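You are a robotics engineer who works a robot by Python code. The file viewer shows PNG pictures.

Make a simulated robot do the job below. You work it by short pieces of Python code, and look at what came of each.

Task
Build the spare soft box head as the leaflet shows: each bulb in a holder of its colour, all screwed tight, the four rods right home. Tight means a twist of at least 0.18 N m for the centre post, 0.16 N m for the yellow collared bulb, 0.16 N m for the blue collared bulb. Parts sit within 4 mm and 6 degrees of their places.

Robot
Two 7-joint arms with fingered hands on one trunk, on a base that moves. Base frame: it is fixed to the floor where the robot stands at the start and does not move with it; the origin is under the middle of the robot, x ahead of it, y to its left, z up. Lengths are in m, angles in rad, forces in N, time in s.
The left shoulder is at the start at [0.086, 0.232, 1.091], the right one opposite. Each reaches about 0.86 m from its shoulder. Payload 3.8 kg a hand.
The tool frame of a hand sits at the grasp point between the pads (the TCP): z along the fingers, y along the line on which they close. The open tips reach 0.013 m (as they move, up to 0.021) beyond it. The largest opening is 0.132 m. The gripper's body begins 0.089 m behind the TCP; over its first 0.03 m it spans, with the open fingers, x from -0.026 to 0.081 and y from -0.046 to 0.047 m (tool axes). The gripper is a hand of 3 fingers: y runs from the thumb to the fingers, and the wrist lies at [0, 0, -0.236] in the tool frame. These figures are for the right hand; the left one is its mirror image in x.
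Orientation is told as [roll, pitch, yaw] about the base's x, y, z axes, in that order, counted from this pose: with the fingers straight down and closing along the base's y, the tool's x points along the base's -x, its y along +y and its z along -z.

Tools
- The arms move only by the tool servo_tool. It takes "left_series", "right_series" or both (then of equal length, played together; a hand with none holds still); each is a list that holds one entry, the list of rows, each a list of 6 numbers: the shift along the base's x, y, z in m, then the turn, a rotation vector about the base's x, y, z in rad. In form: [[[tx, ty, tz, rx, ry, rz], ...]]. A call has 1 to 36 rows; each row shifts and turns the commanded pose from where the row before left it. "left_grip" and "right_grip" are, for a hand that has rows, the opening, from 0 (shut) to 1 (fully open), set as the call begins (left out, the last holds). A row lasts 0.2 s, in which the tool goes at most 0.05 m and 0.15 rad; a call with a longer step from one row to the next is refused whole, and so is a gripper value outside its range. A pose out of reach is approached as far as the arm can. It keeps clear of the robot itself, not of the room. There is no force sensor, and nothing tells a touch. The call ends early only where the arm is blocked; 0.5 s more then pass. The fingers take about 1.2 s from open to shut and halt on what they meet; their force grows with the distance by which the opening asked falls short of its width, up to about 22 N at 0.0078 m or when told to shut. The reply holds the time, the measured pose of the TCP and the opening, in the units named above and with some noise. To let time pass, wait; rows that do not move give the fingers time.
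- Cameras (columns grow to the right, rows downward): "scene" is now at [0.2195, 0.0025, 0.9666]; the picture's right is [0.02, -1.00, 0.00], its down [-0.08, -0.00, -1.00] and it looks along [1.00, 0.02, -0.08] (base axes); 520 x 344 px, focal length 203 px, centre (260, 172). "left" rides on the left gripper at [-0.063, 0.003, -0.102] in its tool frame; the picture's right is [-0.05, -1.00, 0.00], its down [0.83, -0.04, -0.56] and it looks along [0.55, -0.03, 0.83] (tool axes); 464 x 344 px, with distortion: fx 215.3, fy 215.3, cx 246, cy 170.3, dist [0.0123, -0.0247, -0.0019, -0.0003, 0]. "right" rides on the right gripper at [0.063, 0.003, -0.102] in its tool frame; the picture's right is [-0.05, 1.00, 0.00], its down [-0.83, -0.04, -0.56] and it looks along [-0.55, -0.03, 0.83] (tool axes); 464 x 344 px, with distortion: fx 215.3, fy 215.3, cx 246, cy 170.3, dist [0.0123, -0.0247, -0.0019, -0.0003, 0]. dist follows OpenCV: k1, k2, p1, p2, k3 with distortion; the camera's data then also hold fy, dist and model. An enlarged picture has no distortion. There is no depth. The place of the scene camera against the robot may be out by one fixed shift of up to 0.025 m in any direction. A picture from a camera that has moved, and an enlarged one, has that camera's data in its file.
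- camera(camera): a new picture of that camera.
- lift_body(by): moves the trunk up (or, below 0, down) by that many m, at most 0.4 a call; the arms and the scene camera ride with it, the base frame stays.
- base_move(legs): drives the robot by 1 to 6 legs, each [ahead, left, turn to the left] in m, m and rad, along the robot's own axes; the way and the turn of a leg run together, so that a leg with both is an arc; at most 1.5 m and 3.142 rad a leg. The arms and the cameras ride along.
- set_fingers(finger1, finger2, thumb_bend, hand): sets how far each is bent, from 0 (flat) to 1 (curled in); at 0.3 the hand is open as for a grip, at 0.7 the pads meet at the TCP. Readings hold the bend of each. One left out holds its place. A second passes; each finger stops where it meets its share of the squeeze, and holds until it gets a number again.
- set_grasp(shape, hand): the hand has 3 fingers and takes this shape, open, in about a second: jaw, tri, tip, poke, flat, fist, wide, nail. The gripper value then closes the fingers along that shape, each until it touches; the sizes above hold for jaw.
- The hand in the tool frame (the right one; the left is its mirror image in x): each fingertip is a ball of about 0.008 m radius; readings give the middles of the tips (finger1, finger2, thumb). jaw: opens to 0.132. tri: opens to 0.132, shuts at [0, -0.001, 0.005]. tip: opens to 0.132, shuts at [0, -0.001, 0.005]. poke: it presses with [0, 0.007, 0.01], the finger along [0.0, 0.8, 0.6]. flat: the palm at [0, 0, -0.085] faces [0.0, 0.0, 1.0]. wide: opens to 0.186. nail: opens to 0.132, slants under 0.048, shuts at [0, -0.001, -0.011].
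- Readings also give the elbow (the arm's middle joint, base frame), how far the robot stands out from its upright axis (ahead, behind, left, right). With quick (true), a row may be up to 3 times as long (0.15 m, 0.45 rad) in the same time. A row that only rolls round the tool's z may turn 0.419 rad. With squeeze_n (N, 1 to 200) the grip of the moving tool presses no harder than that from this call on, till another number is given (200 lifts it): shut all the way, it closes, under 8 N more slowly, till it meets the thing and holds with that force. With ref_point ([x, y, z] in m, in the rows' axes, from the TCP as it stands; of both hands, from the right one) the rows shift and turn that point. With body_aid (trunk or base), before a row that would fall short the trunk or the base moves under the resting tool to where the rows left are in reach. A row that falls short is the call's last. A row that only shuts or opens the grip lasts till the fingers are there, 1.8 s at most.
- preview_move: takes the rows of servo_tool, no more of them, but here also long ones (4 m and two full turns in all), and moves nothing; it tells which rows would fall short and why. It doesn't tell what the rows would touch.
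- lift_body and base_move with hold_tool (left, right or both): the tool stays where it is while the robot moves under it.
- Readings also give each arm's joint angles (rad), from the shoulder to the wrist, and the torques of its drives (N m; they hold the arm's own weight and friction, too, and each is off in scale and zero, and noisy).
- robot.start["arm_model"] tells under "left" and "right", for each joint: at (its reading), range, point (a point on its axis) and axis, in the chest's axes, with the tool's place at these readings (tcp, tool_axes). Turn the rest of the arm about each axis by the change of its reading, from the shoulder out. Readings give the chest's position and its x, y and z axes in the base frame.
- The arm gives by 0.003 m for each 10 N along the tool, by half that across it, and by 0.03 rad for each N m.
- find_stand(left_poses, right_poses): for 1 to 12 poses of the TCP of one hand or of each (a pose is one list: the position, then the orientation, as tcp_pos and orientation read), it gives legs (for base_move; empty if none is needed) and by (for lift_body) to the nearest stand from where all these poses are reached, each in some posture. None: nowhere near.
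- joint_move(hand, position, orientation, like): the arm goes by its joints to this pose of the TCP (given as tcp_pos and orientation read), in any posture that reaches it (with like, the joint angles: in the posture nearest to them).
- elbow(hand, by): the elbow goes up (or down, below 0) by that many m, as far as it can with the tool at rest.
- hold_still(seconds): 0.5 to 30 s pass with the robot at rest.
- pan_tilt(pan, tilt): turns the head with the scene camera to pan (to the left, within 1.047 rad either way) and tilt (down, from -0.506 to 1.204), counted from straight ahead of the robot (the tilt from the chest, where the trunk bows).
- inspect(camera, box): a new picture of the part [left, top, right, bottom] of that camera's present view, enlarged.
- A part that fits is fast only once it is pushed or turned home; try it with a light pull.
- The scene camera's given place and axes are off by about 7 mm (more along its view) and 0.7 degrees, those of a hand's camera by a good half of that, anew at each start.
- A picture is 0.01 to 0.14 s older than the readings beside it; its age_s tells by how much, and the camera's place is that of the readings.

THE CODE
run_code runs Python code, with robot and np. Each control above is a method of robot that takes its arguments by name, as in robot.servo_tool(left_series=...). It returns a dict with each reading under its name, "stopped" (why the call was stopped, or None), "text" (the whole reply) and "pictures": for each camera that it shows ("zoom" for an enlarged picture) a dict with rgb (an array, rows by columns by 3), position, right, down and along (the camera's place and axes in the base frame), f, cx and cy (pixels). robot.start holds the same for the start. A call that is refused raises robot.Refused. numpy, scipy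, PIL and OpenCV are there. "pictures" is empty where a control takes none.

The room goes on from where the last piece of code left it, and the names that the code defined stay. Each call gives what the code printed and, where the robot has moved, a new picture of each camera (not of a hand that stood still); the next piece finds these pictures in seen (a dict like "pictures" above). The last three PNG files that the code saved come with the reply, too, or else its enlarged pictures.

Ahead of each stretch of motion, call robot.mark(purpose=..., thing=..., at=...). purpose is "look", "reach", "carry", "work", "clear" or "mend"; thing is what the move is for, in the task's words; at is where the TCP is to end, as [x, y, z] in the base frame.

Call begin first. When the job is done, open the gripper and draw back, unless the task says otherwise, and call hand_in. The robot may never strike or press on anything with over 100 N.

Request:
begin()

```text
The code runs in /workdir/runs/start0.
time_s: 0.0
left_tcp_pos: [0.4677, 0.1724, 1.1547]
left_orientation: [0.0, 0.0, 0.0]
left_gripper_width: 0.1318
left_shape: jaw
left_bend: [0.3, 0.3, 0.3]
left_fingertips: [[-0.0129, 0.0748, 0.0051], [0.0121, 0.0744, 0.0056], [-0.0004, -0.0758, 0.004]]
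left_joint angles: [2.484, 1.152, -1.243, 1.52, -1.063, 2.011, -0.508]
left_joint torques: [16.16, 1.57, 7.04, -2.86, -0.07, -0.06, -0.08]
left_elbow: [0.3181, 0.3915, 1.249]
right_tcp_pos: [0.3517, -0.1211, 1.1857]
right_orientation: [0.001, 0.0, -0.003]
right_gripper_width: 0.1318
right_shape: jaw
right_bend: [0.3, 0.3, 0.3]
right_fingertips: [[0.0121, 0.0742, 0.005], [-0.0115, 0.0741, 0.0048], [-0.0001, -0.075, 0.0045]]
right_joint angles: [2.576, 1.126, -1.084, 1.777, 2.325, -2.011, -0.087]
right_joint torques: [10.69, 1.33, 5.17, -2.66, -0.01, 0.1, -0.01]
right_elbow: [0.3055, -0.3796, 1.2753]
trunk travel left (down, up): [-0.375, 0.107]
robot x, y, heading: [0.0024, 0.0019, 0.001]
stands out: [0.556, 0.28, 0.46, 0.45]
chest position: [0.0419, 0.0003, 1.0736]
chest axes: [[0.8929, 0.0, -0.4503], [0.0, 1.0, 0.0], [0.4503, 0.0, 0.8929]]
head pan, tilt: [0.021, 0.077]
at 0 s; pictures: scene, right, left
```

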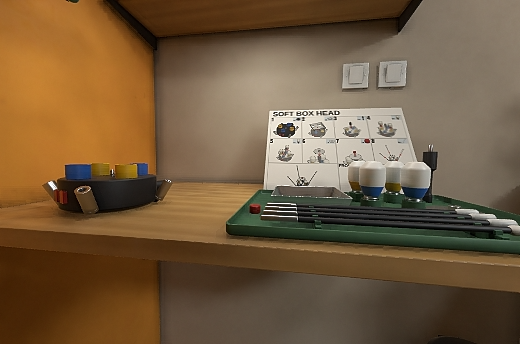

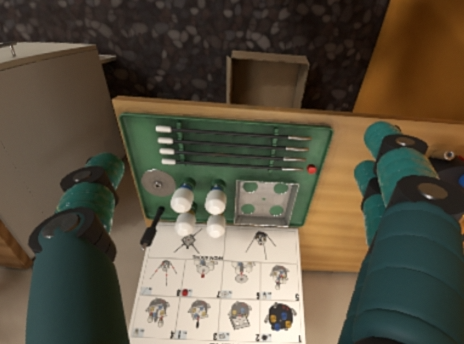

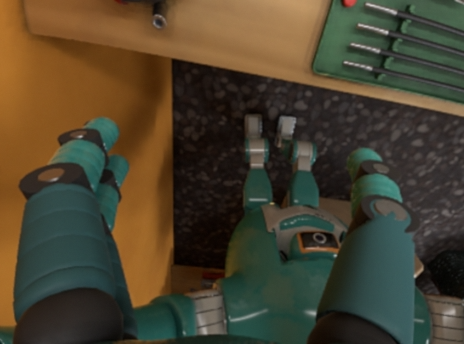

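```python
from PIL import Image
import cv2
print(robot.start.keys())
for k,v in robot.start['pictures'].items():
    print(k,{a:b for a,b in v.items() if a!='rgb'})
r=robot.inspect(camera='scene',box=[260,100,420,200])
print(r['text'])
z=r['pictures']['zoom'];print(z['rgb'].shape)
r=robot.inspect(camera='scene',box=[265,105,345,165])
r=robot.inspect(camera='scene',box=[335,105,415,165])
```

```text
dict_keys(['stopped', 'text', 'time_s', 'left_tcp_pos', 'left_orientation', 'left_gripper_width', 'left_shape', 'left_bend', 'left_fingertips', 'left_joint angles', 'left_joint torques', 'left_elbow', 'right_tcp_pos', 'right_orientation', 'right_gripper_width', 'right_shape', 'right_bend', 'right_fingertips', 'right_joint angles', 'right_joint torques', 'right_elbow', 'trunk travel left (down, up)', 'robot x, y, heading', 'stands out', 'chest position', 'chest axes', 'head pan, tilt', 'pictures', 'arm_model'])
scene {'position': array([0.2195, 0.0025, 0.9666]), 'right': array([ 0.0202, -0.9998,  0.    ]), 'down': array([-0.0769, -0.0016, -0.997 ]), 'along': array([ 0.9968,  0.0201, -0.0769]), 'f': 203.2, 'cx': 260.0, 'cy': 172.0, 'age_s': 0.046}
right {'position': array([ 0.2887, -0.1185,  1.2868]), 'right': array([0.0542, 0.9985, 0.0021]), 'down': array([ 0.83  , -0.0462,  0.5559]), 'along': array([ 0.5552, -0.0284, -0.8313]), 'f': 215.3, 'cx': 246.0, 'cy': 170.3, 'fy': 215.3, 'dist': array([ 0.0123, -0.0247, -0.0019, -0.0003,  0.    ]), 'model': 'radial', 'age_s': 0.02}
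left {'position': array([0.5329, 0.1761, 1.2562]), 'right': array([ 0.0518, -0.9986,  0.0014]), 'down': array([-0.8309, -0.0424,  0.5547]), 'along': array([-0.554 , -0.0298, -0.832 ]), 'f': 215.3, 'cx': 246.0, 'cy': 170.3, 'fy': 215.3, 'dist': array([ 0.0123, -0.0247, -0.0019, -0.0003,  0.    ]), 'model': 'radial', 'age_s': 0.043}
3.25 times; it has an f, cx and cy of its own
(344, 520, 3)
at 0 s; pictures: 002_zoom.png, 003_zoom.png, 004_zoom.png
```

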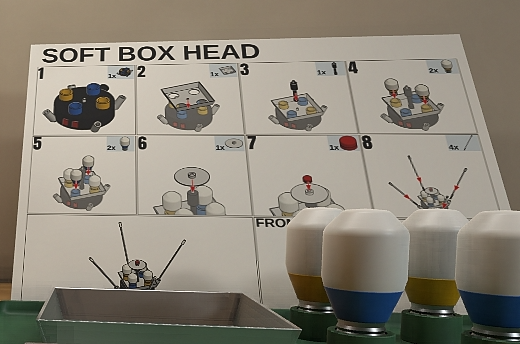

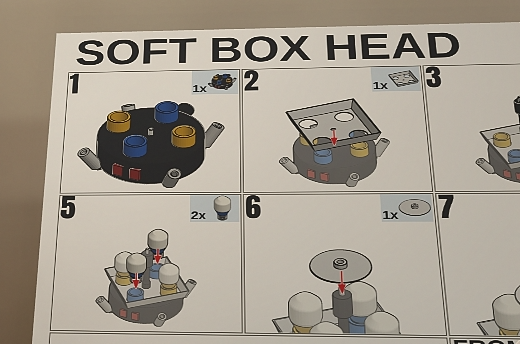

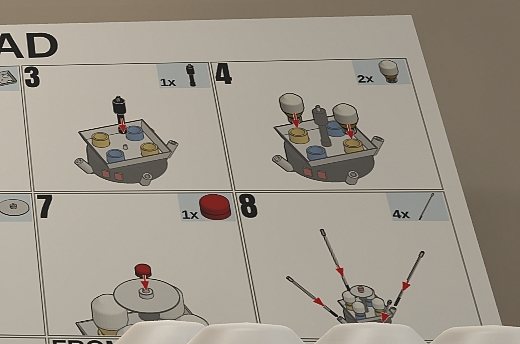

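```python
def zoom(cam,box,name=None,scale=1):
    r=robot.inspect(camera=cam,box=list(map(float,box)))
    z=r['pictures']['zoom']
    if name:
        im=Image.fromarray(z['rgb'])
        if scale!=1: im=im.resize((int(im.width*scale),int(im.height*scale)),Image.LANCZOS)
        im.save(name)
    return z
z1=zoom('scene',[270,112,340,158],'a.png',2)
z2=zoom('scene',[335,112,405,158],'b.png',2)
z3=zoom('scene',[35,140,185,230],'c.png',2)
```

```text
at 0 s; pictures: a.png, b.png, c.png
```

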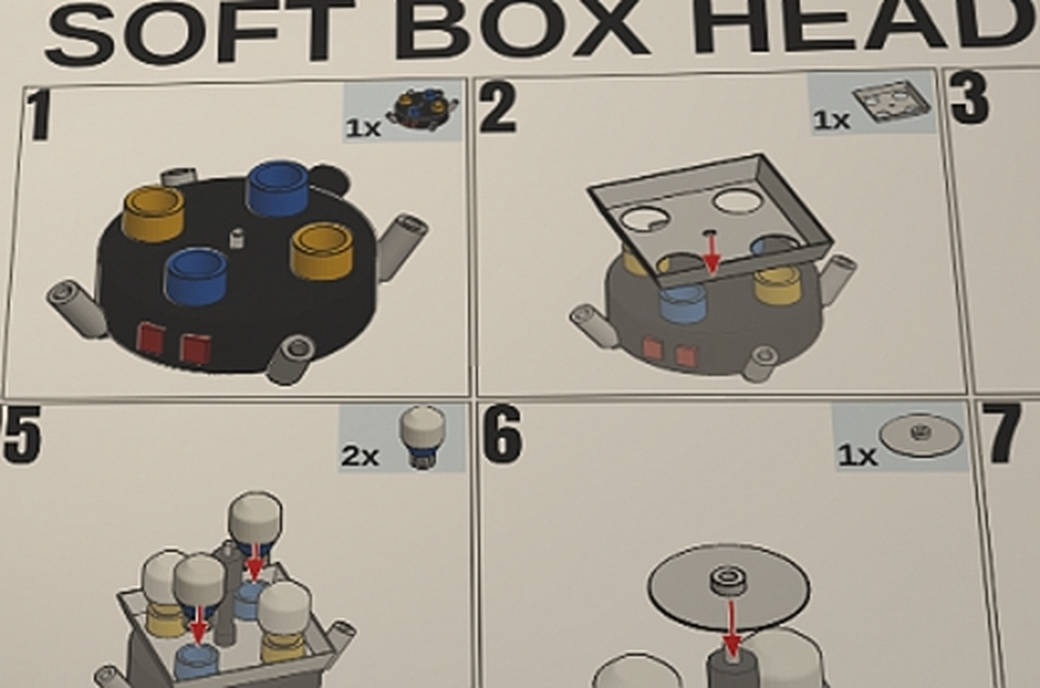

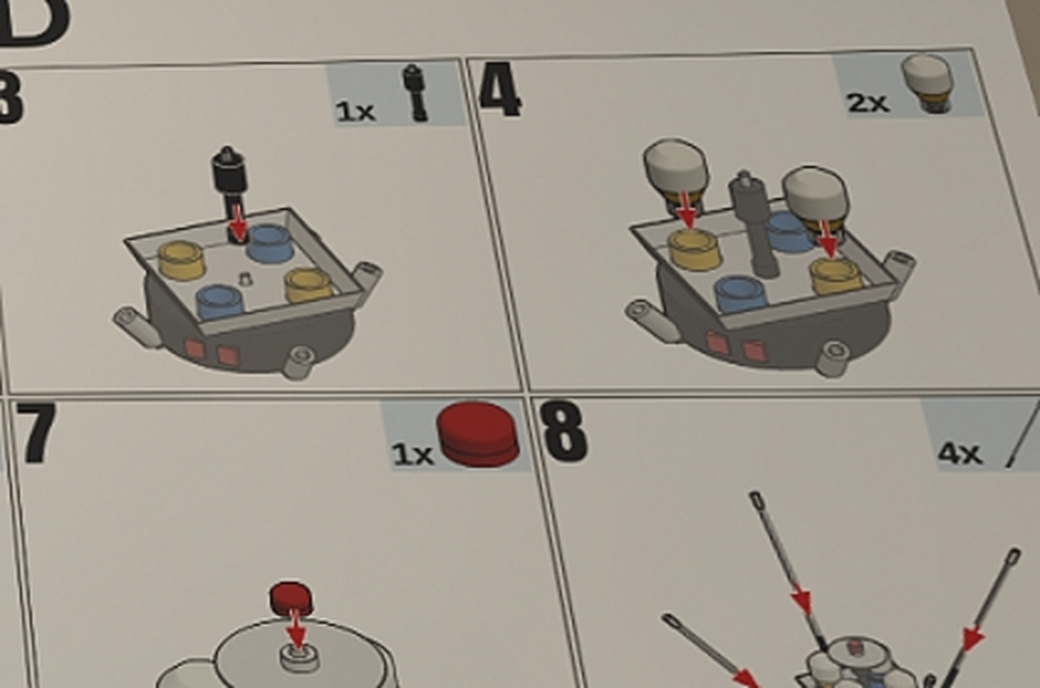

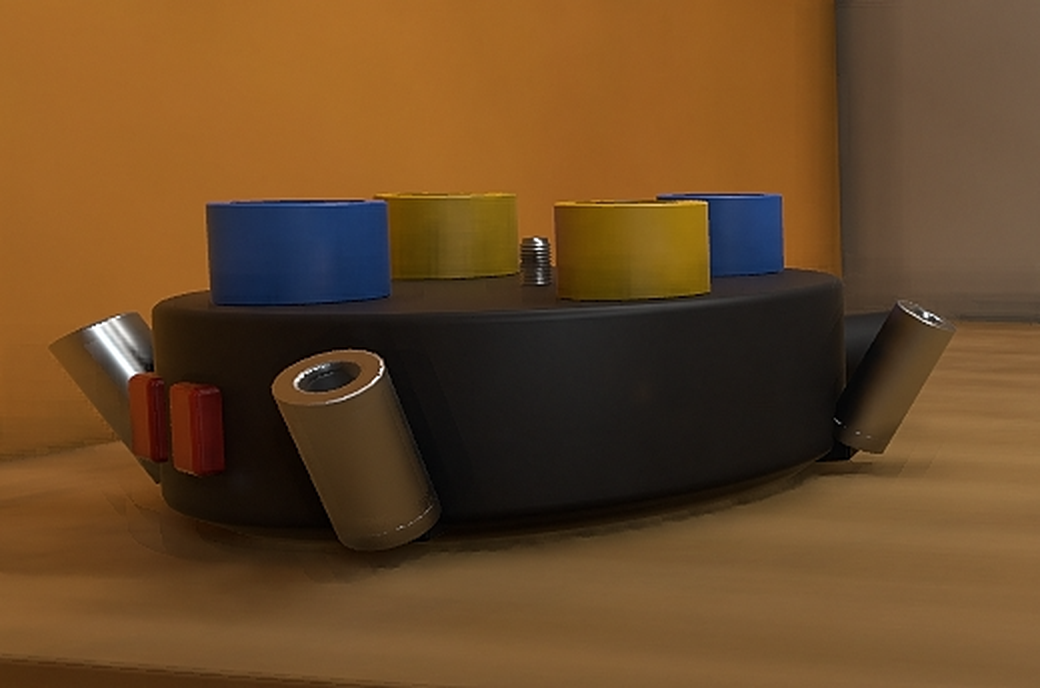

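```python
z1=zoom('right',[110,100,340,270],'a.png',2)
z2=zoom('right',[130,215,310,344],'b.png',2)
z3=zoom('scene',[220,130,520,270],'c.png',2)
print({a:b for a,b in z1.items() if a!='rgb'})
print(robot.start['arm_model'])
```

```text
{'position': array([ 0.2887, -0.1185,  1.2868]), 'right': array([0.0542, 0.9985, 0.0021]), 'down': array([ 0.83  , -0.0462,  0.5559]), 'along': array([ 0.5552, -0.0284, -0.8313]), 'f': 433.1, 'cx': 274.5, 'cy': 143.5, 'age_s': 0.02}
{'left': {'at': [2.48291, 1.15262, -1.24302, 1.52053, -1.06238, 2.00992, -0.50789], 'range': [[-1.15192, 2.96706], [-0.40143, 2.56563], [-2.56563, 2.56563], [0.03491, 2.51327], [-2.86234, 2.86234], [-2.00713, 2.00713], [-3.00197, 3.00197]], 'point': [[0.02, 0.1739, 0.0], [0.0325, 0.2321, 0.0349], [0.0714, 0.2868, 0.1045], [0.1677, 0.3902, 0.283], [0.1986, 0.3329, 0.3585], [0.2394, 0.1729, 0.4755], [0.2642, 0.1728, 0.4264]], 'axis': [[0.0, -0.9553, -0.2955], [-0.7907, -0.1809, 0.5848], [-0.4028, -0.5656, -0.7196], [0.897, -0.0877, -0.4332], [-0.2019, 0.7906, -0.5782], [0.7801, 0.4867, 0.3931], [-0.4502, 0.0003, 0.8929]], 'slides': [False, False, False, False, False, False, False], 'tcp': [0.3458, 0.1728, 0.2644], 'tool_axes': [[-0.8929, -0.0004, -0.4502], [-0.0003, 1.0, -0.0004], [0.4502, -0.0003, -0.8929]]}, 'right': {'at': [2.57611, 1.12591, -1.08402, 1.77727, 2.32513, -2.0101, -0.08727], 'range': [[-1.15192, 2.96706], [-0.40143, 2.56563], [-2.56563, 2.56563], [0.03491, 2.51327], [-2.86234, 2.86234], [-2.00713, 2.00713], [-3.00197, 3.00197]], 'point': [[0.02, -0.1739, 0.0], [0.0309, -0.2318, 0.0359], [0.0661, -0.2834, 0.1098], [0.1467, -0.3798, 0.2996], [0.1454, -0.3045, 0.365], [0.1211, -0.1222, 0.4495], [0.1459, -0.1221, 0.4004]], 'axis': [[0.0, -0.9553, 0.2955], [0.8443, -0.1583, -0.5119], [0.3633, -0.5332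, 0.7641], [-0.9305, -0.2488, 0.2688], [-0.1203, 0.9008, 0.4173], [0.8893, -0.089, 0.4486], [0.4505, 0.0017, -0.8928]], 'slides': [False, False, False, False, False, False, False], 'tcp': [0.2276, -0.1218, 0.2385], 'tool_axes': [[-0.8928, 0.0019, -0.4505], [0.0009, 1.0, 0.0024], [0.4505, 0.0017, -0.8928]]}}
at 0 s; pictures: a.png, b.png, c.png
```

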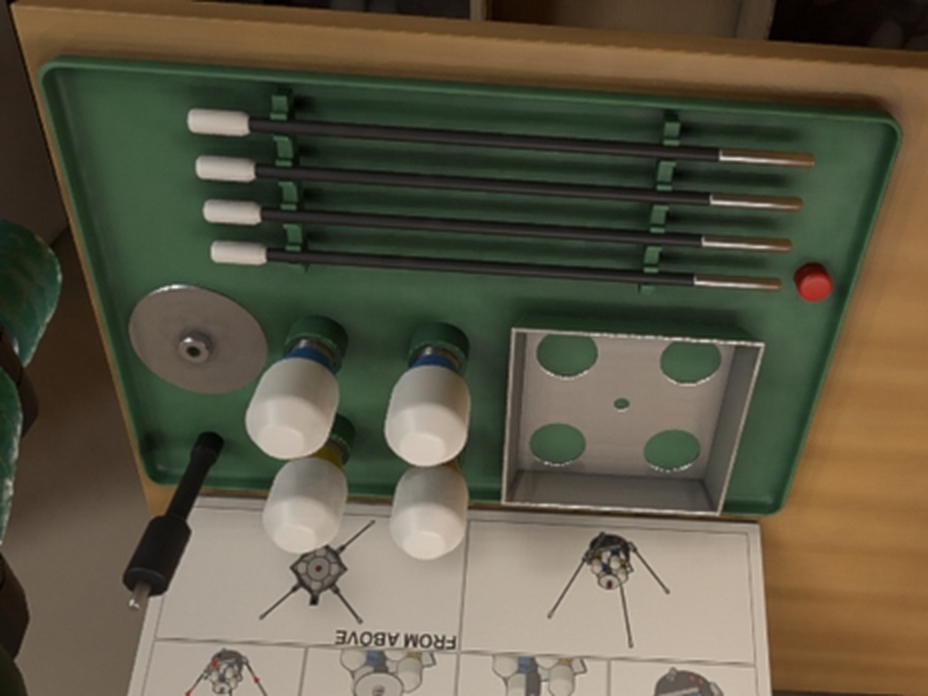

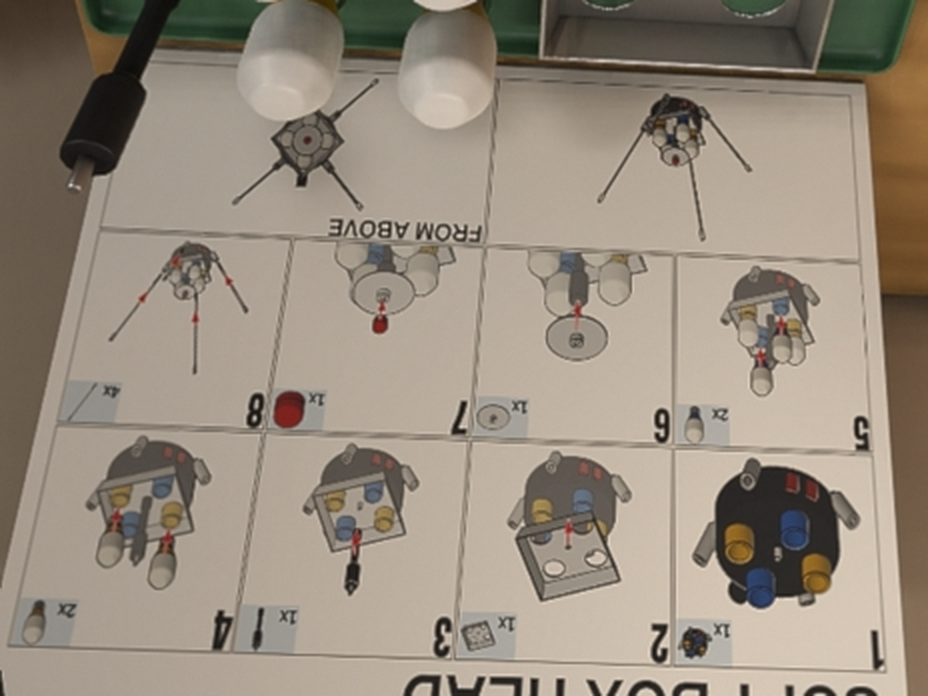

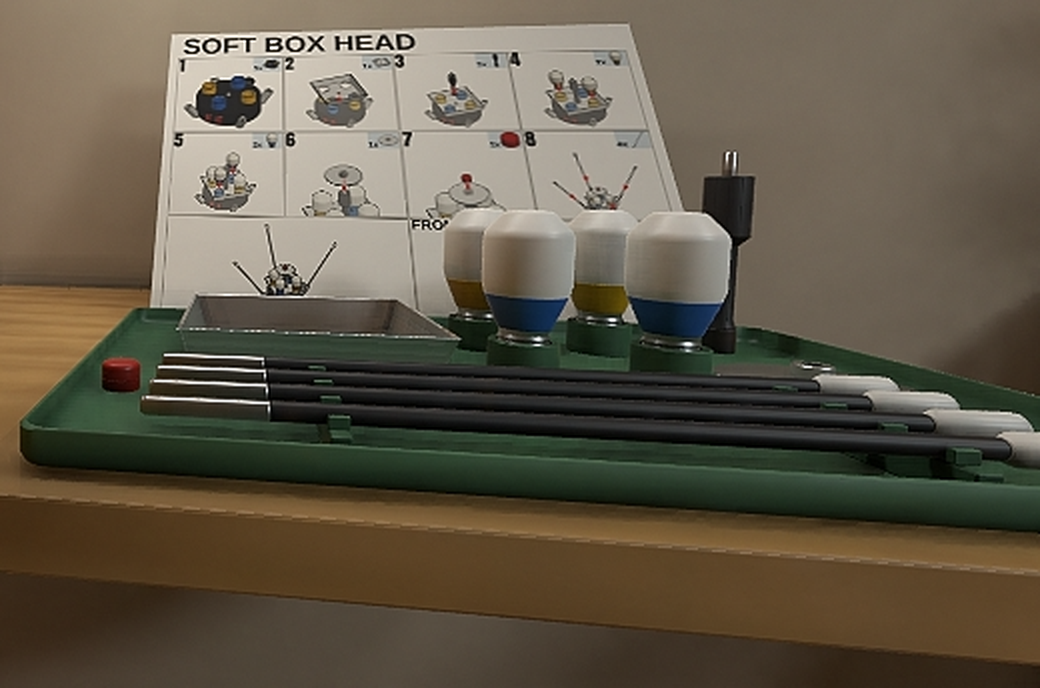

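```python
from scipy.spatial.transform import Rotation as Rot
from scipy.optimize import least_squares
np.set_printoptions(precision=4,suppress=True,linewidth=160)
def camR(p):
    R=np.array([p['right'],p['down'],p['along']],float).T
    U,_,Vt=np.linalg.svd(R);return U@Vt
def ray(p,u,v):
    if 'dist' in p and p.get('dist') is not None:
        K=np.array([[p['f'],0,p['cx']],[0,p.get('fy',p['f']),p['cy']],[0,0,1]])
        x,y=cv2.undistortPoints(np.array([[[u,v]]],float),K,np.array(p['dist'],float))[0,0]
    else:
        x=(u-p['cx'])/p['f'];y=(v-p['cy'])/p['f']
    d=camR(p)@np.array([x,y,1.]);return np.array(p['position'],float),d/np.linalg.norm(d)
def proj(p,P):
    P=np.atleast_2d(P);c=(P-p['position'])@camR(p)
    x=c[:,0]/c[:,2];y=c[:,1]/c[:,2]
    if 'dist' in p and p.get('dist') is not None:
        k1,k2,p1,p2,k3=p['dist'];r2=x*x+y*y;g=1+k1*r2+k2*r2*r2+k3*r2**3
        x,y=x*g+2*p1*x*y+p2*(r2+2*x*x),y*g+p1*(r2+2*y*y)+2*p2*x*y
    return np.stack([x*p['f']+p['cx'],y*p['f']+p['cy']],1)
def onz(p,u,v,z):
    o,d=ray(p,u,v);return o+d*(z-o[2])/d[2]
def tri(obs):
    A=np.zeros((3,3));b=np.zeros(3);rs=[]
    for p,u,v in obs:
        o,d=ray(p,u,v);M=np.eye(3)-np.outer(d,d);A+=M;b+=M@o;rs.append((o,M))
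    X=np.linalg.solve(A,b)
    return X,np.array([np.linalg.norm(M@(X-o)) for o,M in rs])
def up(p,s):
    # upscaled picture with matching intrinsics
    q=dict(p);im=Image.fromarray(p['rgb']);q['rgb']=np.array(im.resize((int(im.width*s),int(im.height*s)),Image.LANCZOS))
    q['f']=p['f']*s;q['cx']=(p['cx']+.5)*s-.5;q['cy']=(p['cy']+.5)*s-.5
    if 'fy' in p:q['fy']=p['fy']*s
    return q
def Z(cam,box,name=None,s=2):
    z=up(robot.inspect(camera=cam,box=list(map(float,box)))['pictures']['zoom'],s)
    if name:Image.fromarray(z['rgb']).save(name)
    return z
R1=up(z1,2);S1=up(z3,2)
for nm,a,b in [('cap',(814,283),(121,360)),('posttip',(135,603),(731,151)),('refl near L',(765,343),(181,331)),('refl near R',(512,328),(460,339)),('refl far L',(722,514),(194,294)),('refl far R',(501,504),(402,299)),('rod1 tip',(814,160),(141,404)),('rod4 tip',(780,284),(163,358)),('bulb blueL',(425,440),(529,212)),('bulb blueR',(281,433),(679,213)),('tray corner',(897,118),(22,424))]:
    print(nm,*tri([(R1,*a),(S1,*b)]))
L1=Z('left',[100,0,260,60],'a.png',2)
L2=Z('left',[290,0,464,120],'b.png',2)
```

```text
cap [0.5637 0.017  0.8835] [0.0015 0.0015]
posttip [ 0.676  -0.3625  0.9932] [0.0003 0.0003]
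refl near L [ 0.5968 -0.0118  0.8925] [0.0009 0.0009]
refl near R [ 0.5786 -0.1546  0.8922] [0.0001 0.0001]
refl far L [ 0.7396 -0.0276  0.892 ] [0.0003 0.0003]
refl far R [ 0.7216 -0.174   0.8916] [0.001 0.001]
rod1 tip [0.4868 0.0067 0.885 ] [0.0005 0.0005]
rod4 tip [ 0.5619 -0.0032  0.8852] [0.0008 0.0008]
bulb blueL [ 0.6013 -0.1992  0.9564] [0.0005 0.0005]
bulb blueR [ 0.5928 -0.2727  0.9561] [0.0009 0.0009]
tray corner [0.4672 0.0478 0.8828] [0.0021 0.0021]
at 0 s; pictures: a.png, b.png
```

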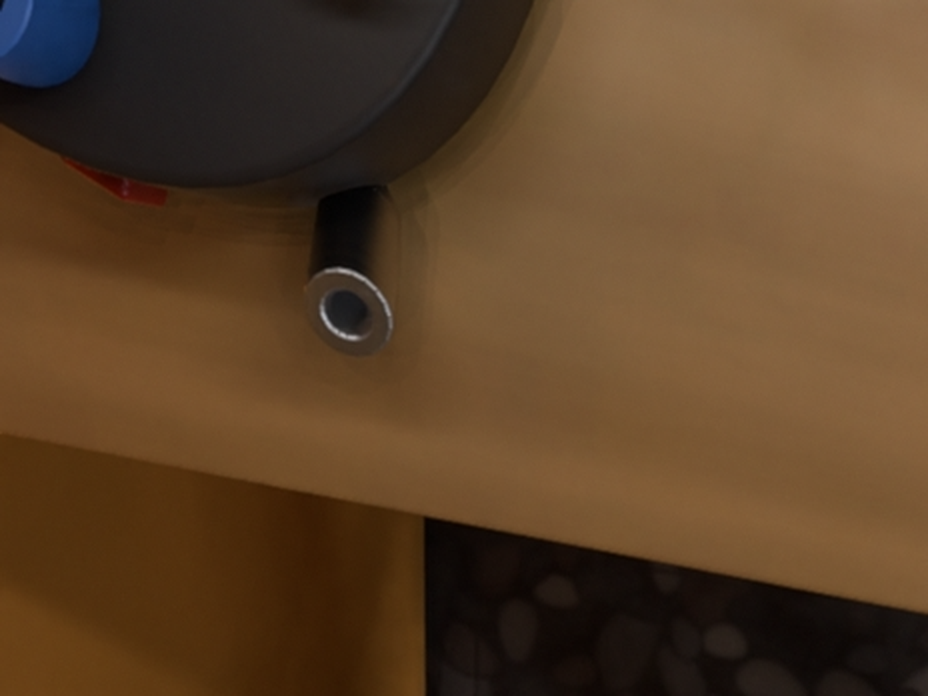

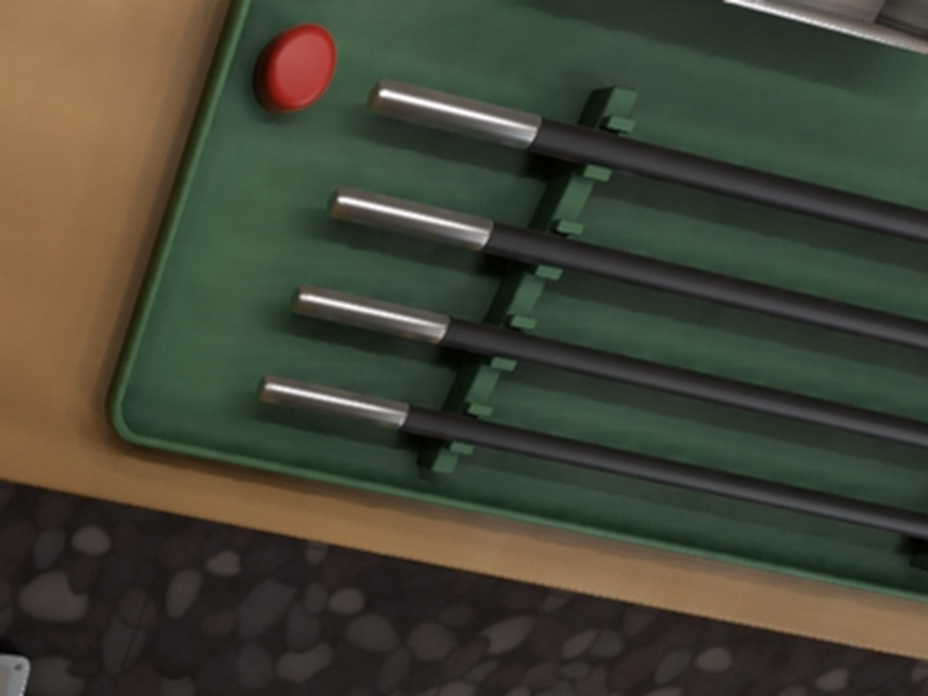

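```python
for nm,a,b,c in [('cap',(814,283),(121,360),(300,67)),('rod1 tip',(814,160),(141,404),(261,388)),('rod4 tip',(780,284),(163,358),(373,95)),('rod1 joint',(719,155),(271,409),(406,416)),('rod4 joint',(694,280),(265,362),(538,132))]:
    print(nm,'RS',*tri([(R1,*a),(S1,*b)]),'RL',*tri([(R1,*a),(L2,*c)]),'LS',*tri([(L2,*c),(S1,*b)]))
H1=Z('scene',[35,140,185,230],None,2)
print('socket near',tri([(H1,328,376),(L1,347,312)]))
S0=robot.start['pictures']['scene']
for nm,u,v in [('blueN',298,202),('yelN',632,203),('yelF',446,194),('blueF',720,195),('stud',536,238)]:
    print(nm,ray(H1,u,v))
for zt in (0.865,0.87):
  print('table back corner',onz(S0,158,181,zt),'back right',onz(S0,260,184,zt),'left edge',onz(S0,0,207,zt),'front',onz(S0,0,229,zt),onz(S0,226,244,zt),onz(S0,519,266,zt))
print(ray(S0,157,38),ray(S0,398,19),ray(S0,120,0),ray(S0,105,0))
Image.fromarray(up(S0,2)['rgb']).save('a.png')
```

```text
cap RS [0.5637 0.017  0.8835] [0.0015 0.0015] RL [0.5772 0.0246 0.8596] [0.0024 0.0024] LS [0.5746 0.0257 0.8785] [0.0073 0.0073]
rod1 tip RS [0.4868 0.0067 0.885 ] [0.0005 0.0005] RL [0.4937 0.0134 0.8666] [0.0024 0.0024] LS [0.4939 0.0135 0.8803] [0.0067 0.0067]
rod4 tip RS [ 0.5619 -0.0032  0.8852] [0.0008 0.0008] RL [0.5719 0.0031 0.8659] [0.0031 0.0031] LS [0.569  0.004  0.8808] [0.0072 0.0072]
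rod1 joint RS [ 0.4811 -0.0421  0.8853] [0.0001 0.0001] RL [ 0.4877 -0.0375  0.8673] [0.0023 0.0023] LS [ 0.4872 -0.0369  0.88  ] [0.0071 0.0071]
rod4 joint RS [ 0.5565 -0.0518  0.885 ] [0.0001 0.0001] RL [ 0.5653 -0.0477  0.8678] [0.0027 0.0027] LS [ 0.5625 -0.0465  0.8802] [0.007 0.007]
socket near (array([0.5313, 0.2899, 0.9144]), array([0.0004, 0.0004]))
blueN (array([0.2195, 0.0025, 0.9666]), array([ 0.7307,  0.682 , -0.0297]))
yelN (array([0.2195, 0.0025, 0.9666]), array([ 0.8232,  0.5668, -0.0339]))
yelF (array([0.2195, 0.0025, 0.9666]), array([ 0.7714,  0.6358, -0.0268]))
blueF (array([0.2195, 0.0025, 0.9666]), array([ 0.8479,  0.5292, -0.03  ]))
stud (array([0.2195, 0.0025, 0.9666]), array([ 0.795 ,  0.6043, -0.0529]))
table back corner [1.0446 0.4404 0.865 ] back right [0.9619 0.0175 0.865 ] left edge [0.6108 0.5333 0.865 ] front [0.49   0.3726 0.865 ] [0.4477 0.0466 0.865 ] [ 0.4059 -0.2344  0.865 ]
table back corner [1.004  0.4189 0.87  ] back right [0.9254 0.0167 0.87  ] left edge [0.5916 0.5071 0.87  ] front [0.4767 0.3544 0.87  ] [0.4365 0.0445 0.87  ] [ 0.3967 -0.2228  0.87  ]
(array([0.2195, 0.0025, 0.9666]), array([0.7975, 0.4059, 0.4464])) (array([0.2195, 0.0025, 0.9666]), array([ 0.7502, -0.4618,  0.4731])) (array([0.2195, 0.0025, 0.9666]), array([0.708 , 0.4798, 0.5182])) (array([0.2195, 0.0025, 0.9666]), array([0.6903, 0.5172, 0.5059]))
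at 0 s; pictures: a.png
```

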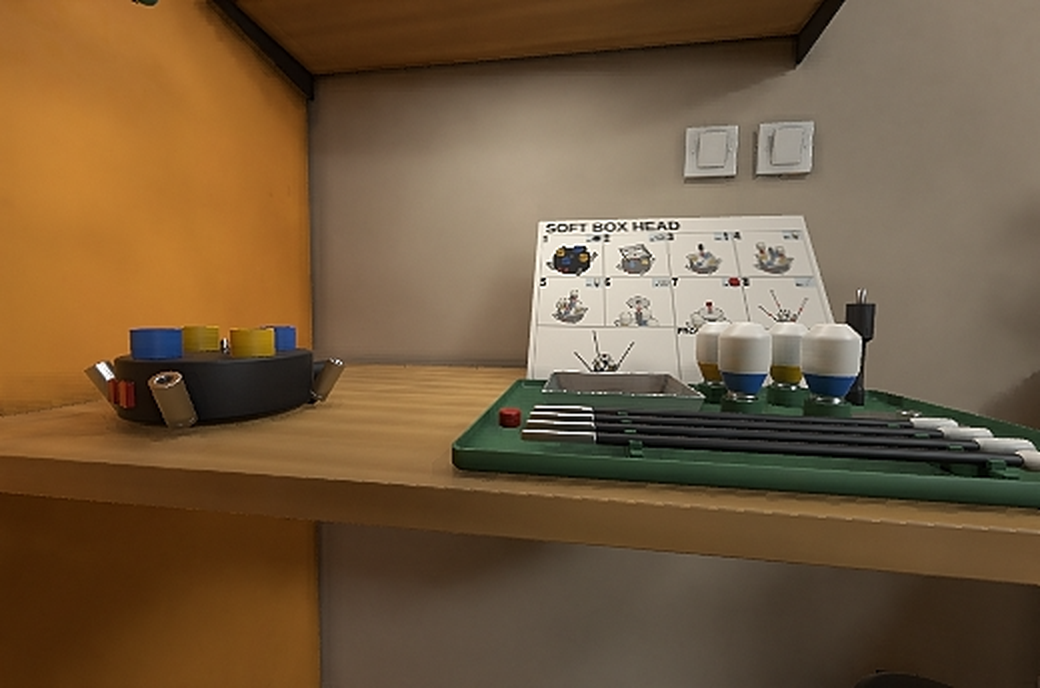

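```python
robot.mark(purpose='look',thing='shelf and wall over the head base',at=[0.4677,0.1724,1.1547])
r=robot.pan_tilt(pan=0.3,tilt=-0.45)
print(r['text'])
S2=up(robot.camera(camera='scene')['pictures']['scene'],2)
print({a:b for a,b in S2.items() if a!='rgb'})
Image.fromarray(S2['rgb']).save('a.png')
```

```text
time_s: 1.2
left_tcp_pos: [0.4677, 0.1724, 1.1547]
left_orientation: [0.0, 0.0, 0.0]
left_gripper_width: 0.1318
left_shape: jaw
left_bend: [0.3, 0.3, 0.3]
left_fingertips: [[-0.0129, 0.0748, 0.0051], [0.0121, 0.0744, 0.0056], [-0.0004, -0.0758, 0.004]]
left_joint angles: [2.484, 1.152, -1.243, 1.52, -1.063, 2.011, -0.508]
left_joint torques: [16.09, 1.64, 7.06, -2.94, -0.07, -0.06, -0.08]
left_elbow: [0.3181, 0.3915, 1.249]
right_tcp_pos: [0.3517, -0.1211, 1.1857]
right_orientation: [0.001, 0.0, -0.003]
right_gripper_width: 0.1318
right_shape: jaw
right_bend: [0.3, 0.3, 0.3]
right_fingertips: [[0.0121, 0.0742, 0.005], [-0.0115, 0.0741, 0.0048], [-0.0001, -0.075, 0.0045]]
right_joint angles: [2.576, 1.126, -1.084, 1.777, 2.325, -2.011, -0.087]
right_joint torques: [10.52, 1.42, 5.23, -2.62, -0.04, 0.11, -0.01]
right_elbow: [0.3055, -0.3796, 1.2753]
trunk travel left (down, up): [-0.375, 0.107]
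robot x, y, heading: [0.0024, 0.0019, 0.001]
stands out: [0.556, 0.28, 0.46, 0.45]
chest position: [0.0419, 0.0003, 1.0736]
chest axes: [[0.8929, 0.0, -0.4503], [0.0, 1.0, 0.0], [0.4503, 0.0, 0.8929]]
head pan, tilt: [0.3, -0.002]
cut short: leg 1
{'position': array([0.2124, 0.0364, 0.9763]), 'right': array([ 0.2961, -0.9551,  0.    ]), 'down': array([ 0.0011,  0.0004, -1.    ]), 'along': array([0.9551, 0.2961, 0.0012]), 'f': 406.4, 'cx': 520.5, 'cy': 344.5, 'age_s': 0.034}
at 1 s; pictures: scene, a.png
```

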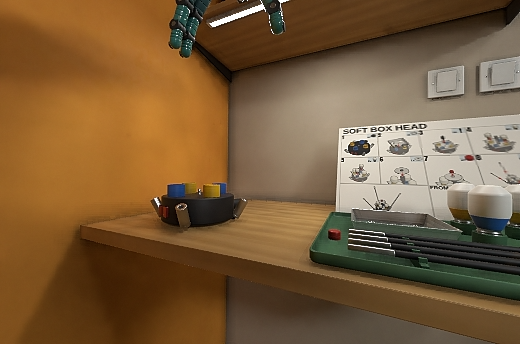

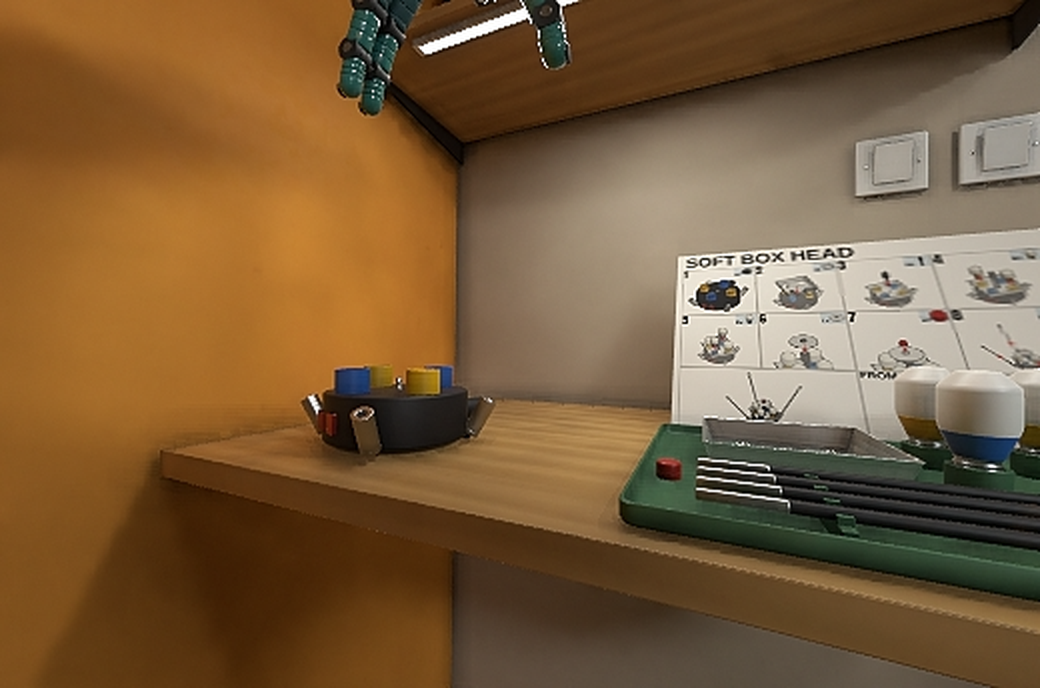

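```python
L0=robot.start['pictures']['left'];R0=robot.start['pictures']['right']
print('wall foot',onz(L0,173,62,0),onz(L0,173,260,0),'table corner L',onz(L0,26,33,0.85),onz(L0,313,74,0.85))
S3=Z('scene',[160,0,300,70],'a.png',2)
S4=Z('scene',[145,165,255,235],'b.png',2)
S5=Z('scene',[305,200,415,270],'c.png',2)
```

```text
wall foot [0.357  0.5481 0.    ] [-1.386   0.7842  0.    ] table corner L [0.5123 0.5345 0.85  ] [0.4697 0.0553 0.85  ]
at 1 s; pictures: a.png, b.png, c.png
```

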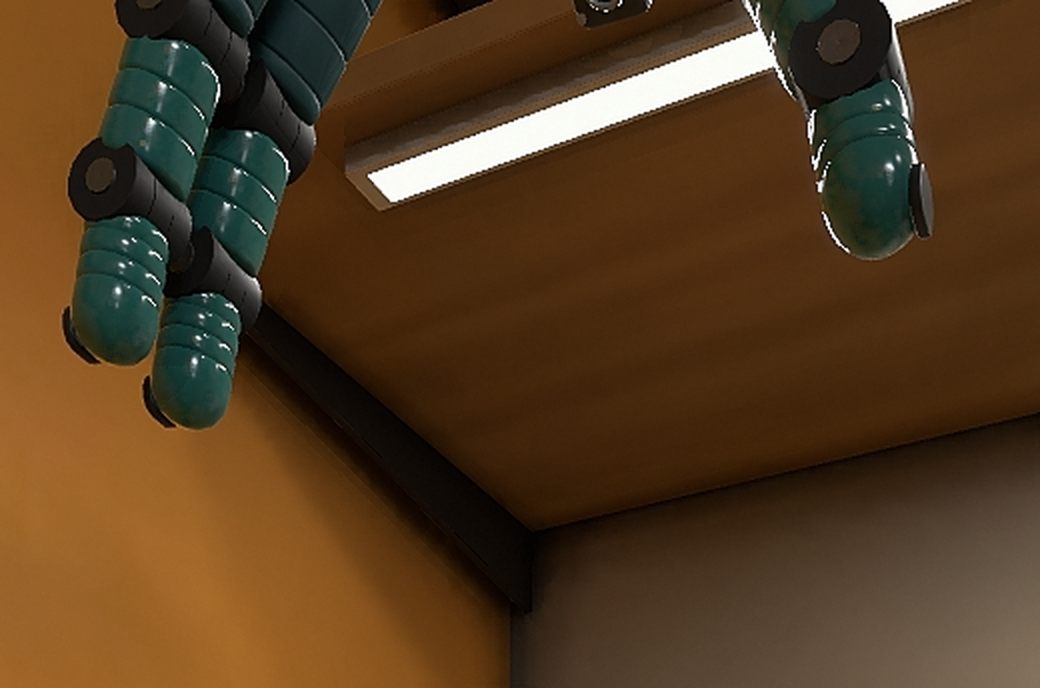

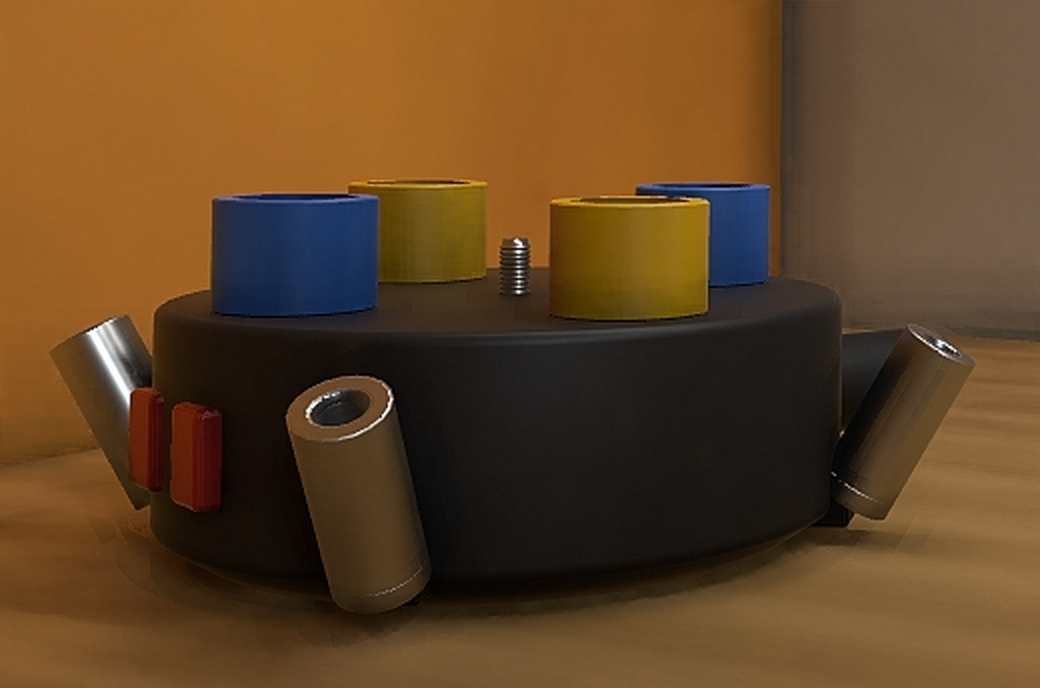

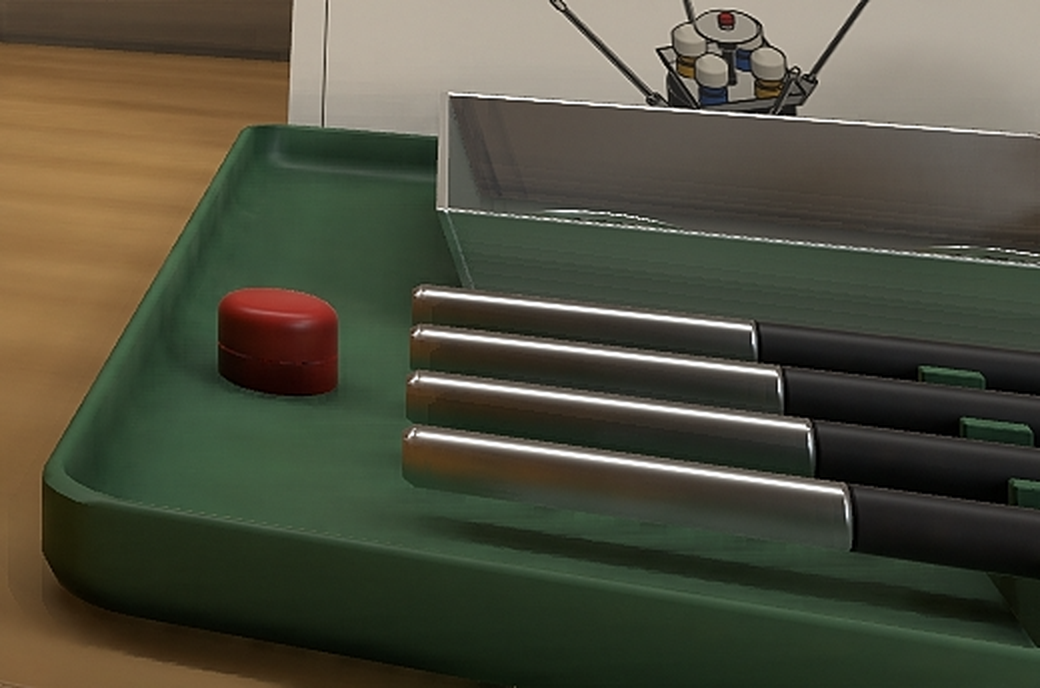

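```python
def toolR(ori):
    return Rot.from_euler('xyz',ori).as_matrix()@np.diag([-1.,1,-1])
def state():
    return robot.camera(camera='scene')
st=robot.start
def tips(st,h):
    return np.array(st[h+'_tcp_pos'])+np.array(st[h+'_fingertips'])@toolR(st[h+'_orientation']).T
print(proj(L0,tips(st,'left')),proj(R0,tips(st,'right')),proj(S3,tips(st,'left')))
Lf=Z('left',[50,105,150,180],None,1);Lt=Z('left',[320,125,420,200],None,1)
Rf=Z('right',[330,110,430,185],None,1);Rt=Z('right',[60,130,160,205],None,1)
ims=[]
for p,h in [(Lf,'left'),(Lt,'left'),(Rf,'right'),(Rt,'right')]:
    im=p['rgb'].copy()
    for P in tips(st,h):
        u,v=proj(p,P)[0];d=(P-p['position'])@p['along']
        cv2.circle(im,(int(u),int(v)),int(p['f']*0.008/d),(255,255,0),1);cv2.circle(im,(int(u),int(v)),2,(255,0,0),-1)
        print(h,u,v)
    ims.append(im)
Image.fromarray(np.vstack([np.hstack(ims[:2]),np.hstack(ims[2:])])).save('a.png')
print(robot.camera(camera='left')['text'])
```

```text
[[108.1177 135.2332]
 [121.7988 173.1891]
 [375.7286 167.9031]] [[385.4115 132.8145]
 [373.1474 169.9674]
 [117.7449 165.0235]] [[165.9145 459.479 ]
 [ 82.9613 395.2398]
 [848.1275 276.2362]]
left 273.1058773774207 141.55129472610153
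left 335.24995110110206 313.89905644894714
left 1490.1079573311945 289.9021842616815
left -972.3018590083934 48.431141901157986
left -909.5619526725104 222.43136074374527
left 256.3687435397962 198.20440838658948
right 254.12458290415657 106.78643359641927
right 197.9036496332617 276.6505633937696
right -970.4440161459986 254.16195812528406
right 1495.0245829041564 14.48643359641926
right 1438.8036496332616 184.35056339376956
right 270.4559838540014 161.86195812528405
taken
at 1 s; pictures: a.png
```

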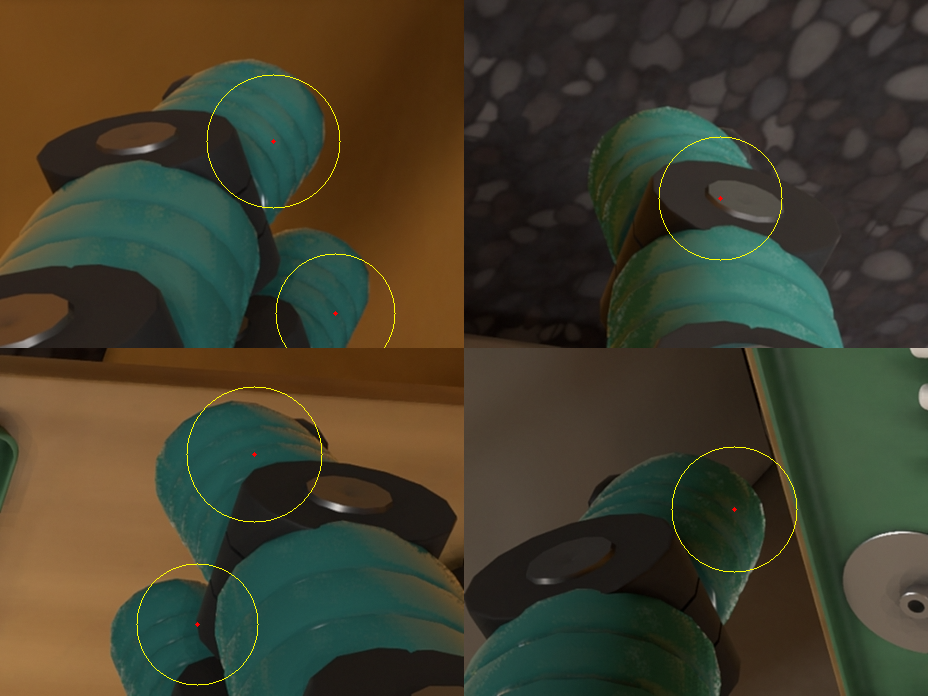

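```python
CAL={'scene':np.zeros(9),'left':np.zeros(6),'right':np.zeros(6)}
def fix(p,cam=None,cal=None):
    cam=cam or p['cam'];c=(cal or CAL)[cam];R=camR(p);q=dict(p)
    R2=R@Rot.from_rotvec(c[3:6]).as_matrix();pos=np.array(p['position'])+R@c[:3]
    if cam=='scene':pos=pos+Rot.from_euler('z',p.get('hd',0)).as_matrix()@c[6:9]
    q.update(position=pos,right=R2[:,0],down=R2[:,1],along=R2[:,2]);return q
for p in (S0,S1,S2,S3,S4,S5,H1):p['cam']='scene'
for p in (L0,L1,L2,Lf,Lt):p['cam']='left'
for p in (R0,R1,Rf,Rt):p['cam']='right'
OBS={} # name -> list of (pic,u,v,sigma_px)
def ob(n,p,u,v,s=1.5):OBS.setdefault(n,[]).append((p,u,v,s))
for nm,a,b in [('posttip',(135,603),(731,151)),('rNL',(765,343),(181,331)),('rNR',(512,328),(460,339)),('rFL',(722,514),(194,294)),('rFR',(501,504),(402,299)),('r1t',(814,160),(141,404)),('r4t',(780,284),(163,358)),('r1j',(719,155),(271,409)),('r4j',(694,280),(265,362)),('cap',(814,283),(121,361))]:
    ob(nm,R1,*a);ob(nm,S1,*b)
for nm,a in [('cap',(300,66)),('r1t',(261,388)),('r4t',(373,95)),('r1j',(406,416)),('r4j',(538,132))]:ob(nm,L2,*a,2.5)
for nm,a in [('cap',(279,302)),('r1t',(403,452)),('r4t',(413,303)),('r1j',(852,517)),('r4j',(757,343)),('rNL',(440,209)),('rFL',(447,94))]:ob(nm,S5,*a,3)
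ob('sN',H1,328,376,2);ob('sN',L1,347,312,2);ob('sN',S4,339,408,2)
KN=[] # (pic,u,v,P,sigma_m)
TL=tips(st,'left');TR=tips(st,'right')
for p,u,v,P in [(Lf,256,126,TL[0]),(Lf,311,286,TL[1]),(Lt,203,178,TL[2]),(Rf,228,122,TR[0]),(Rf,171,288,TR[1]),(Rt,232,174,TR[2]),(S3,196,389,TL[0]),(S3,115,322,TL[1]),(S3,869,212,TL[2])]:
    KN.append((p,u,v,P,0.0008))
def BA(extra=None,verbose=True):
    global CAL,PT
    names=[n for n in OBS if len(OBS[n])>1]
    X0=np.array([tri([(fix(p),u,v) for p,u,v,s in OBS[n]])[0] for n in names])
    def unpack(x):return {'scene':x[:9],'left':x[9:15],'right':x[15:21]},x[21:].reshape(-1,3)
    def res(x):
        cal,X=unpack(x);out=[];cache={}
        def F(p):
            if id(p) not in cache:cache[id(p)]=fix(p,cal=cal)
            return cache[id(p)]
        for n,P in zip(names,X):
            for p,u,v,s in OBS[n]:
                q=F(p);d=np.linalg.norm(P-q['position']);sg=np.hypot(s,p['f']*0.0004/d)
                out+=list((proj(q,P)[0]-[u,v])/sg)
        for p,u,v,P,s in KN:
            q=F(p);d=np.linalg.norm(P-q['position'])
            out+=list((proj(q,P)[0]-[u,v])*d/p['f']/s)
        out+=list(cal['scene']/np.array([.004,.004,.006,.008,.008,.008,.012,.012,.012]))
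        for h in('left','right'):out+=list(cal[h]/np.array([.0025,.0025,.0035,.005,.005,.005]))
        if extra:out+=list(extra(cal,dict(zip(names,X))))
        return np.array(out)
    x0=np.concatenate([CAL['scene'],CAL['left'],CAL['right'],X0.ravel()])
    s=least_squares(res,x0,x_scale=0.01,loss='soft_l1',f_scale=2)
    CAL,X=unpack(s.x);PT=dict(zip(names,X))
    if verbose:
        print('rms',np.sqrt(np.mean(s.fun**2)),'max',np.abs(s.fun).max())
        for k in CAL:print(k,CAL[k])
        for n in names:print(n,PT[n],np.round([np.linalg.norm(proj(fix(p),PT[n])[0]-[u,v]) for p,u,v,_ in OBS[n]],1))
BA()
```

```text
rms 0.8177905152582312 max 3.177352503268797
scene [ 0.0028  0.0022  0.0022  0.0052 -0.0008 -0.0107 -0.0036  0.0055 -0.0125]
left [ 0.0046  0.0026 -0.0035 -0.0027  0.0012 -0.0003]
right [ 0.0056 -0.0014  0.0013  0.0016 -0.0113 -0.002 ]
posttip [ 0.6852 -0.3678  0.9853] [1.  0.9]
rNL [ 0.6041 -0.0089  0.8791] [1.1 3.3 2.8]
rNR [ 0.5853 -0.1554  0.8794] [0.3 0.3]
rFL [ 0.749  -0.0269  0.8789] [1.6 1.7 5. ]
rFR [ 0.7313 -0.1756  0.8797] [0.6 0.6]
r1t [0.4911 0.0097 0.8703] [1.1 0.5 0.7 0.6]
r4t [ 0.5686 -0.0001  0.8705] [1.3 0.6 2.1 0.6]
r1j [ 0.4853 -0.0408  0.8705] [2.5 0.7 2.2 2.9]
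r4j [ 0.5629 -0.0505  0.8708] [1.  0.3 2.6 2.4]
cap [0.574  0.0213 0.867 ] [4.3 1.4 4.6 2.4]
sN [0.5299 0.2923 0.8979] [0.7 0.7 1. ]
at 1 s; pictures: none, as the robot has not moved
```

```python
s4=fix(S4);l1=fix(L1);h1=fix(H1)
def headpts(x):
    cx,cy,yaw,Rh,zh,Rs,zs,Rb,zb,zstud,ztop=x
    P={}
    for k,n in enumerate(['blueN','yelN','blueF','yelF']):
        a=yaw+k*np.pi/2;P[n]=np.array([cx+Rh*np.cos(a),cy+Rh*np.sin(a),zh])
    for k,n in enumerate(['sN','sR','sF','sL']):
        a=yaw+np.pi/4+k*np.pi/2;P[n]=np.array([cx+Rs*np.cos(a),cy+Rs*np.sin(a),zs]);P[n+'b']=np.array([cx+Rb*np.cos(a),cy+Rb*np.sin(a),zb])
    P['stud']=np.array([cx,cy,zstud]);P['studb']=np.array([cx,cy,ztop]);return P
ho=[(s4,'blueN',295,197),(s4,'yelN',629.5,202),(s4,'yelF',418,183),(s4,'blueF',703,186),(s4,'sN',339,408),(s4,'sL',90,334),(s4,'sR',940,346),(s4,'sNb',384,590),(s4,'sRb',859,503),(s4,'stud',514,238),(s4,'studb',514,294),(l1,'sN',347,312),(h1,'sN',328,376),(h1,'stud',536,238),(h1,'sR',926,315),(h1,'sL',93,330),(h1,'blueN',298,203),(h1,'yelN',632,204)]
def res(x):
    P=headpts(x);return np.concatenate([proj(p,P[n])[0]-[u,v] for p,n,u,v in ho])
s=least_squares(res,[0.63,0.31,2.5,0.05,0.93,0.1,0.9,0.08,0.86,0.92,0.91],x_scale=0.01)
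print(s.x,np.degrees(s.x[2]),s.fun.round(1));HP=headpts(s.x);HX=s.x
for k in HP:print(k,HP[k])
def width(p,u0,u1,v,P):
    a=ray(p,u0,v)[1];b=ray(p,u1,v)[1];ang=np.arccos(a@b);return 2*np.linalg.norm(P-p['position'])*np.sin(ang/2)
print('holder d',width(s4,212,378,197,HP['blueN']),'body d',width(s4,152,842,320,HP['studb']),'stud',width(s4,500,530,260,HP['stud']),'socket',width(s4,286,394,408,HP['sN']),'hole',width(s4,306,370,408,HP['sN']))
print('tilt',np.degrees(np.arctan2(s.x[5]-s.x[7],s.x[6]-s.x[8])))
l0=fix(L0);s2=fix(S2);s3=fix(S3)
print('wall foot',onz(l0,173,62,0),onz(l0,173,260,0))
print('table corner',tri([(l0,26,33),(s2,161,452)]))
print('back corner',onz(s2,456,399,0.853),onz(s2,670,409,0.853),onz(fix(S5),0,42,0.853),onz(fix(S5),290,61,0.853))
```

```text
[0.634  0.3227 2.642  0.0554 0.9349 0.1084 0.8976 0.0876 0.8569 0.923  0.9089] 151.37595007519425 [ 1.3  1.1  1.   0.   0.4 -0.6  0.1 -0.3  2.   0.9 -0.4 -1.   1.2 -2.2 -5.  -1.2 -2.   1.3  1.2  0.2  0.5  0.   0.4 -0.2  1.2  2.  -1.9 -0.1  0.4 -0.3  0.4
 -0.2 -0.6  0.2  0.2 -0.6]
blueN [0.5854 0.3492 0.9349]
yelN [0.6075 0.2741 0.9349]
blueF [0.6826 0.2962 0.9349]
yelF [0.6606 0.3713 0.9349]
sN [0.53   0.2921 0.8976]
sNb [0.55   0.298  0.8569]
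sR [0.6646 0.2187 0.8976]
sRb [0.6587 0.2387 0.8569]
sF [0.7381 0.3533 0.8976]
sFb [0.7181 0.3474 0.8569]
sL [0.6035 0.4267 0.8976]
sLb [0.6093 0.4067 0.8569]
stud [0.634  0.3227 0.923 ]
studb [0.634  0.3227 0.9089]
holder d 0.03581098973931937 body d 0.16482008038600152 stud 0.0072832525809659225 socket 0.01985580881282115 hole 0.011759898085580544
tilt 27.077724716717007
wall foot [0.3528 0.5434 0.    ] [-1.4031  0.7809  0.    ]
table corner (array([0.5117, 0.5346, 0.8465]), array([0.0016, 0.0016]))
back corner [0.9746 0.4153 0.853 ] [ 0.9917 -0.0009  0.853 ] [0.9836 0.1036 0.853 ] [ 0.9736 -0.0028  0.853 ]
at 1 s; pictures: none, as the robot has not moved
```

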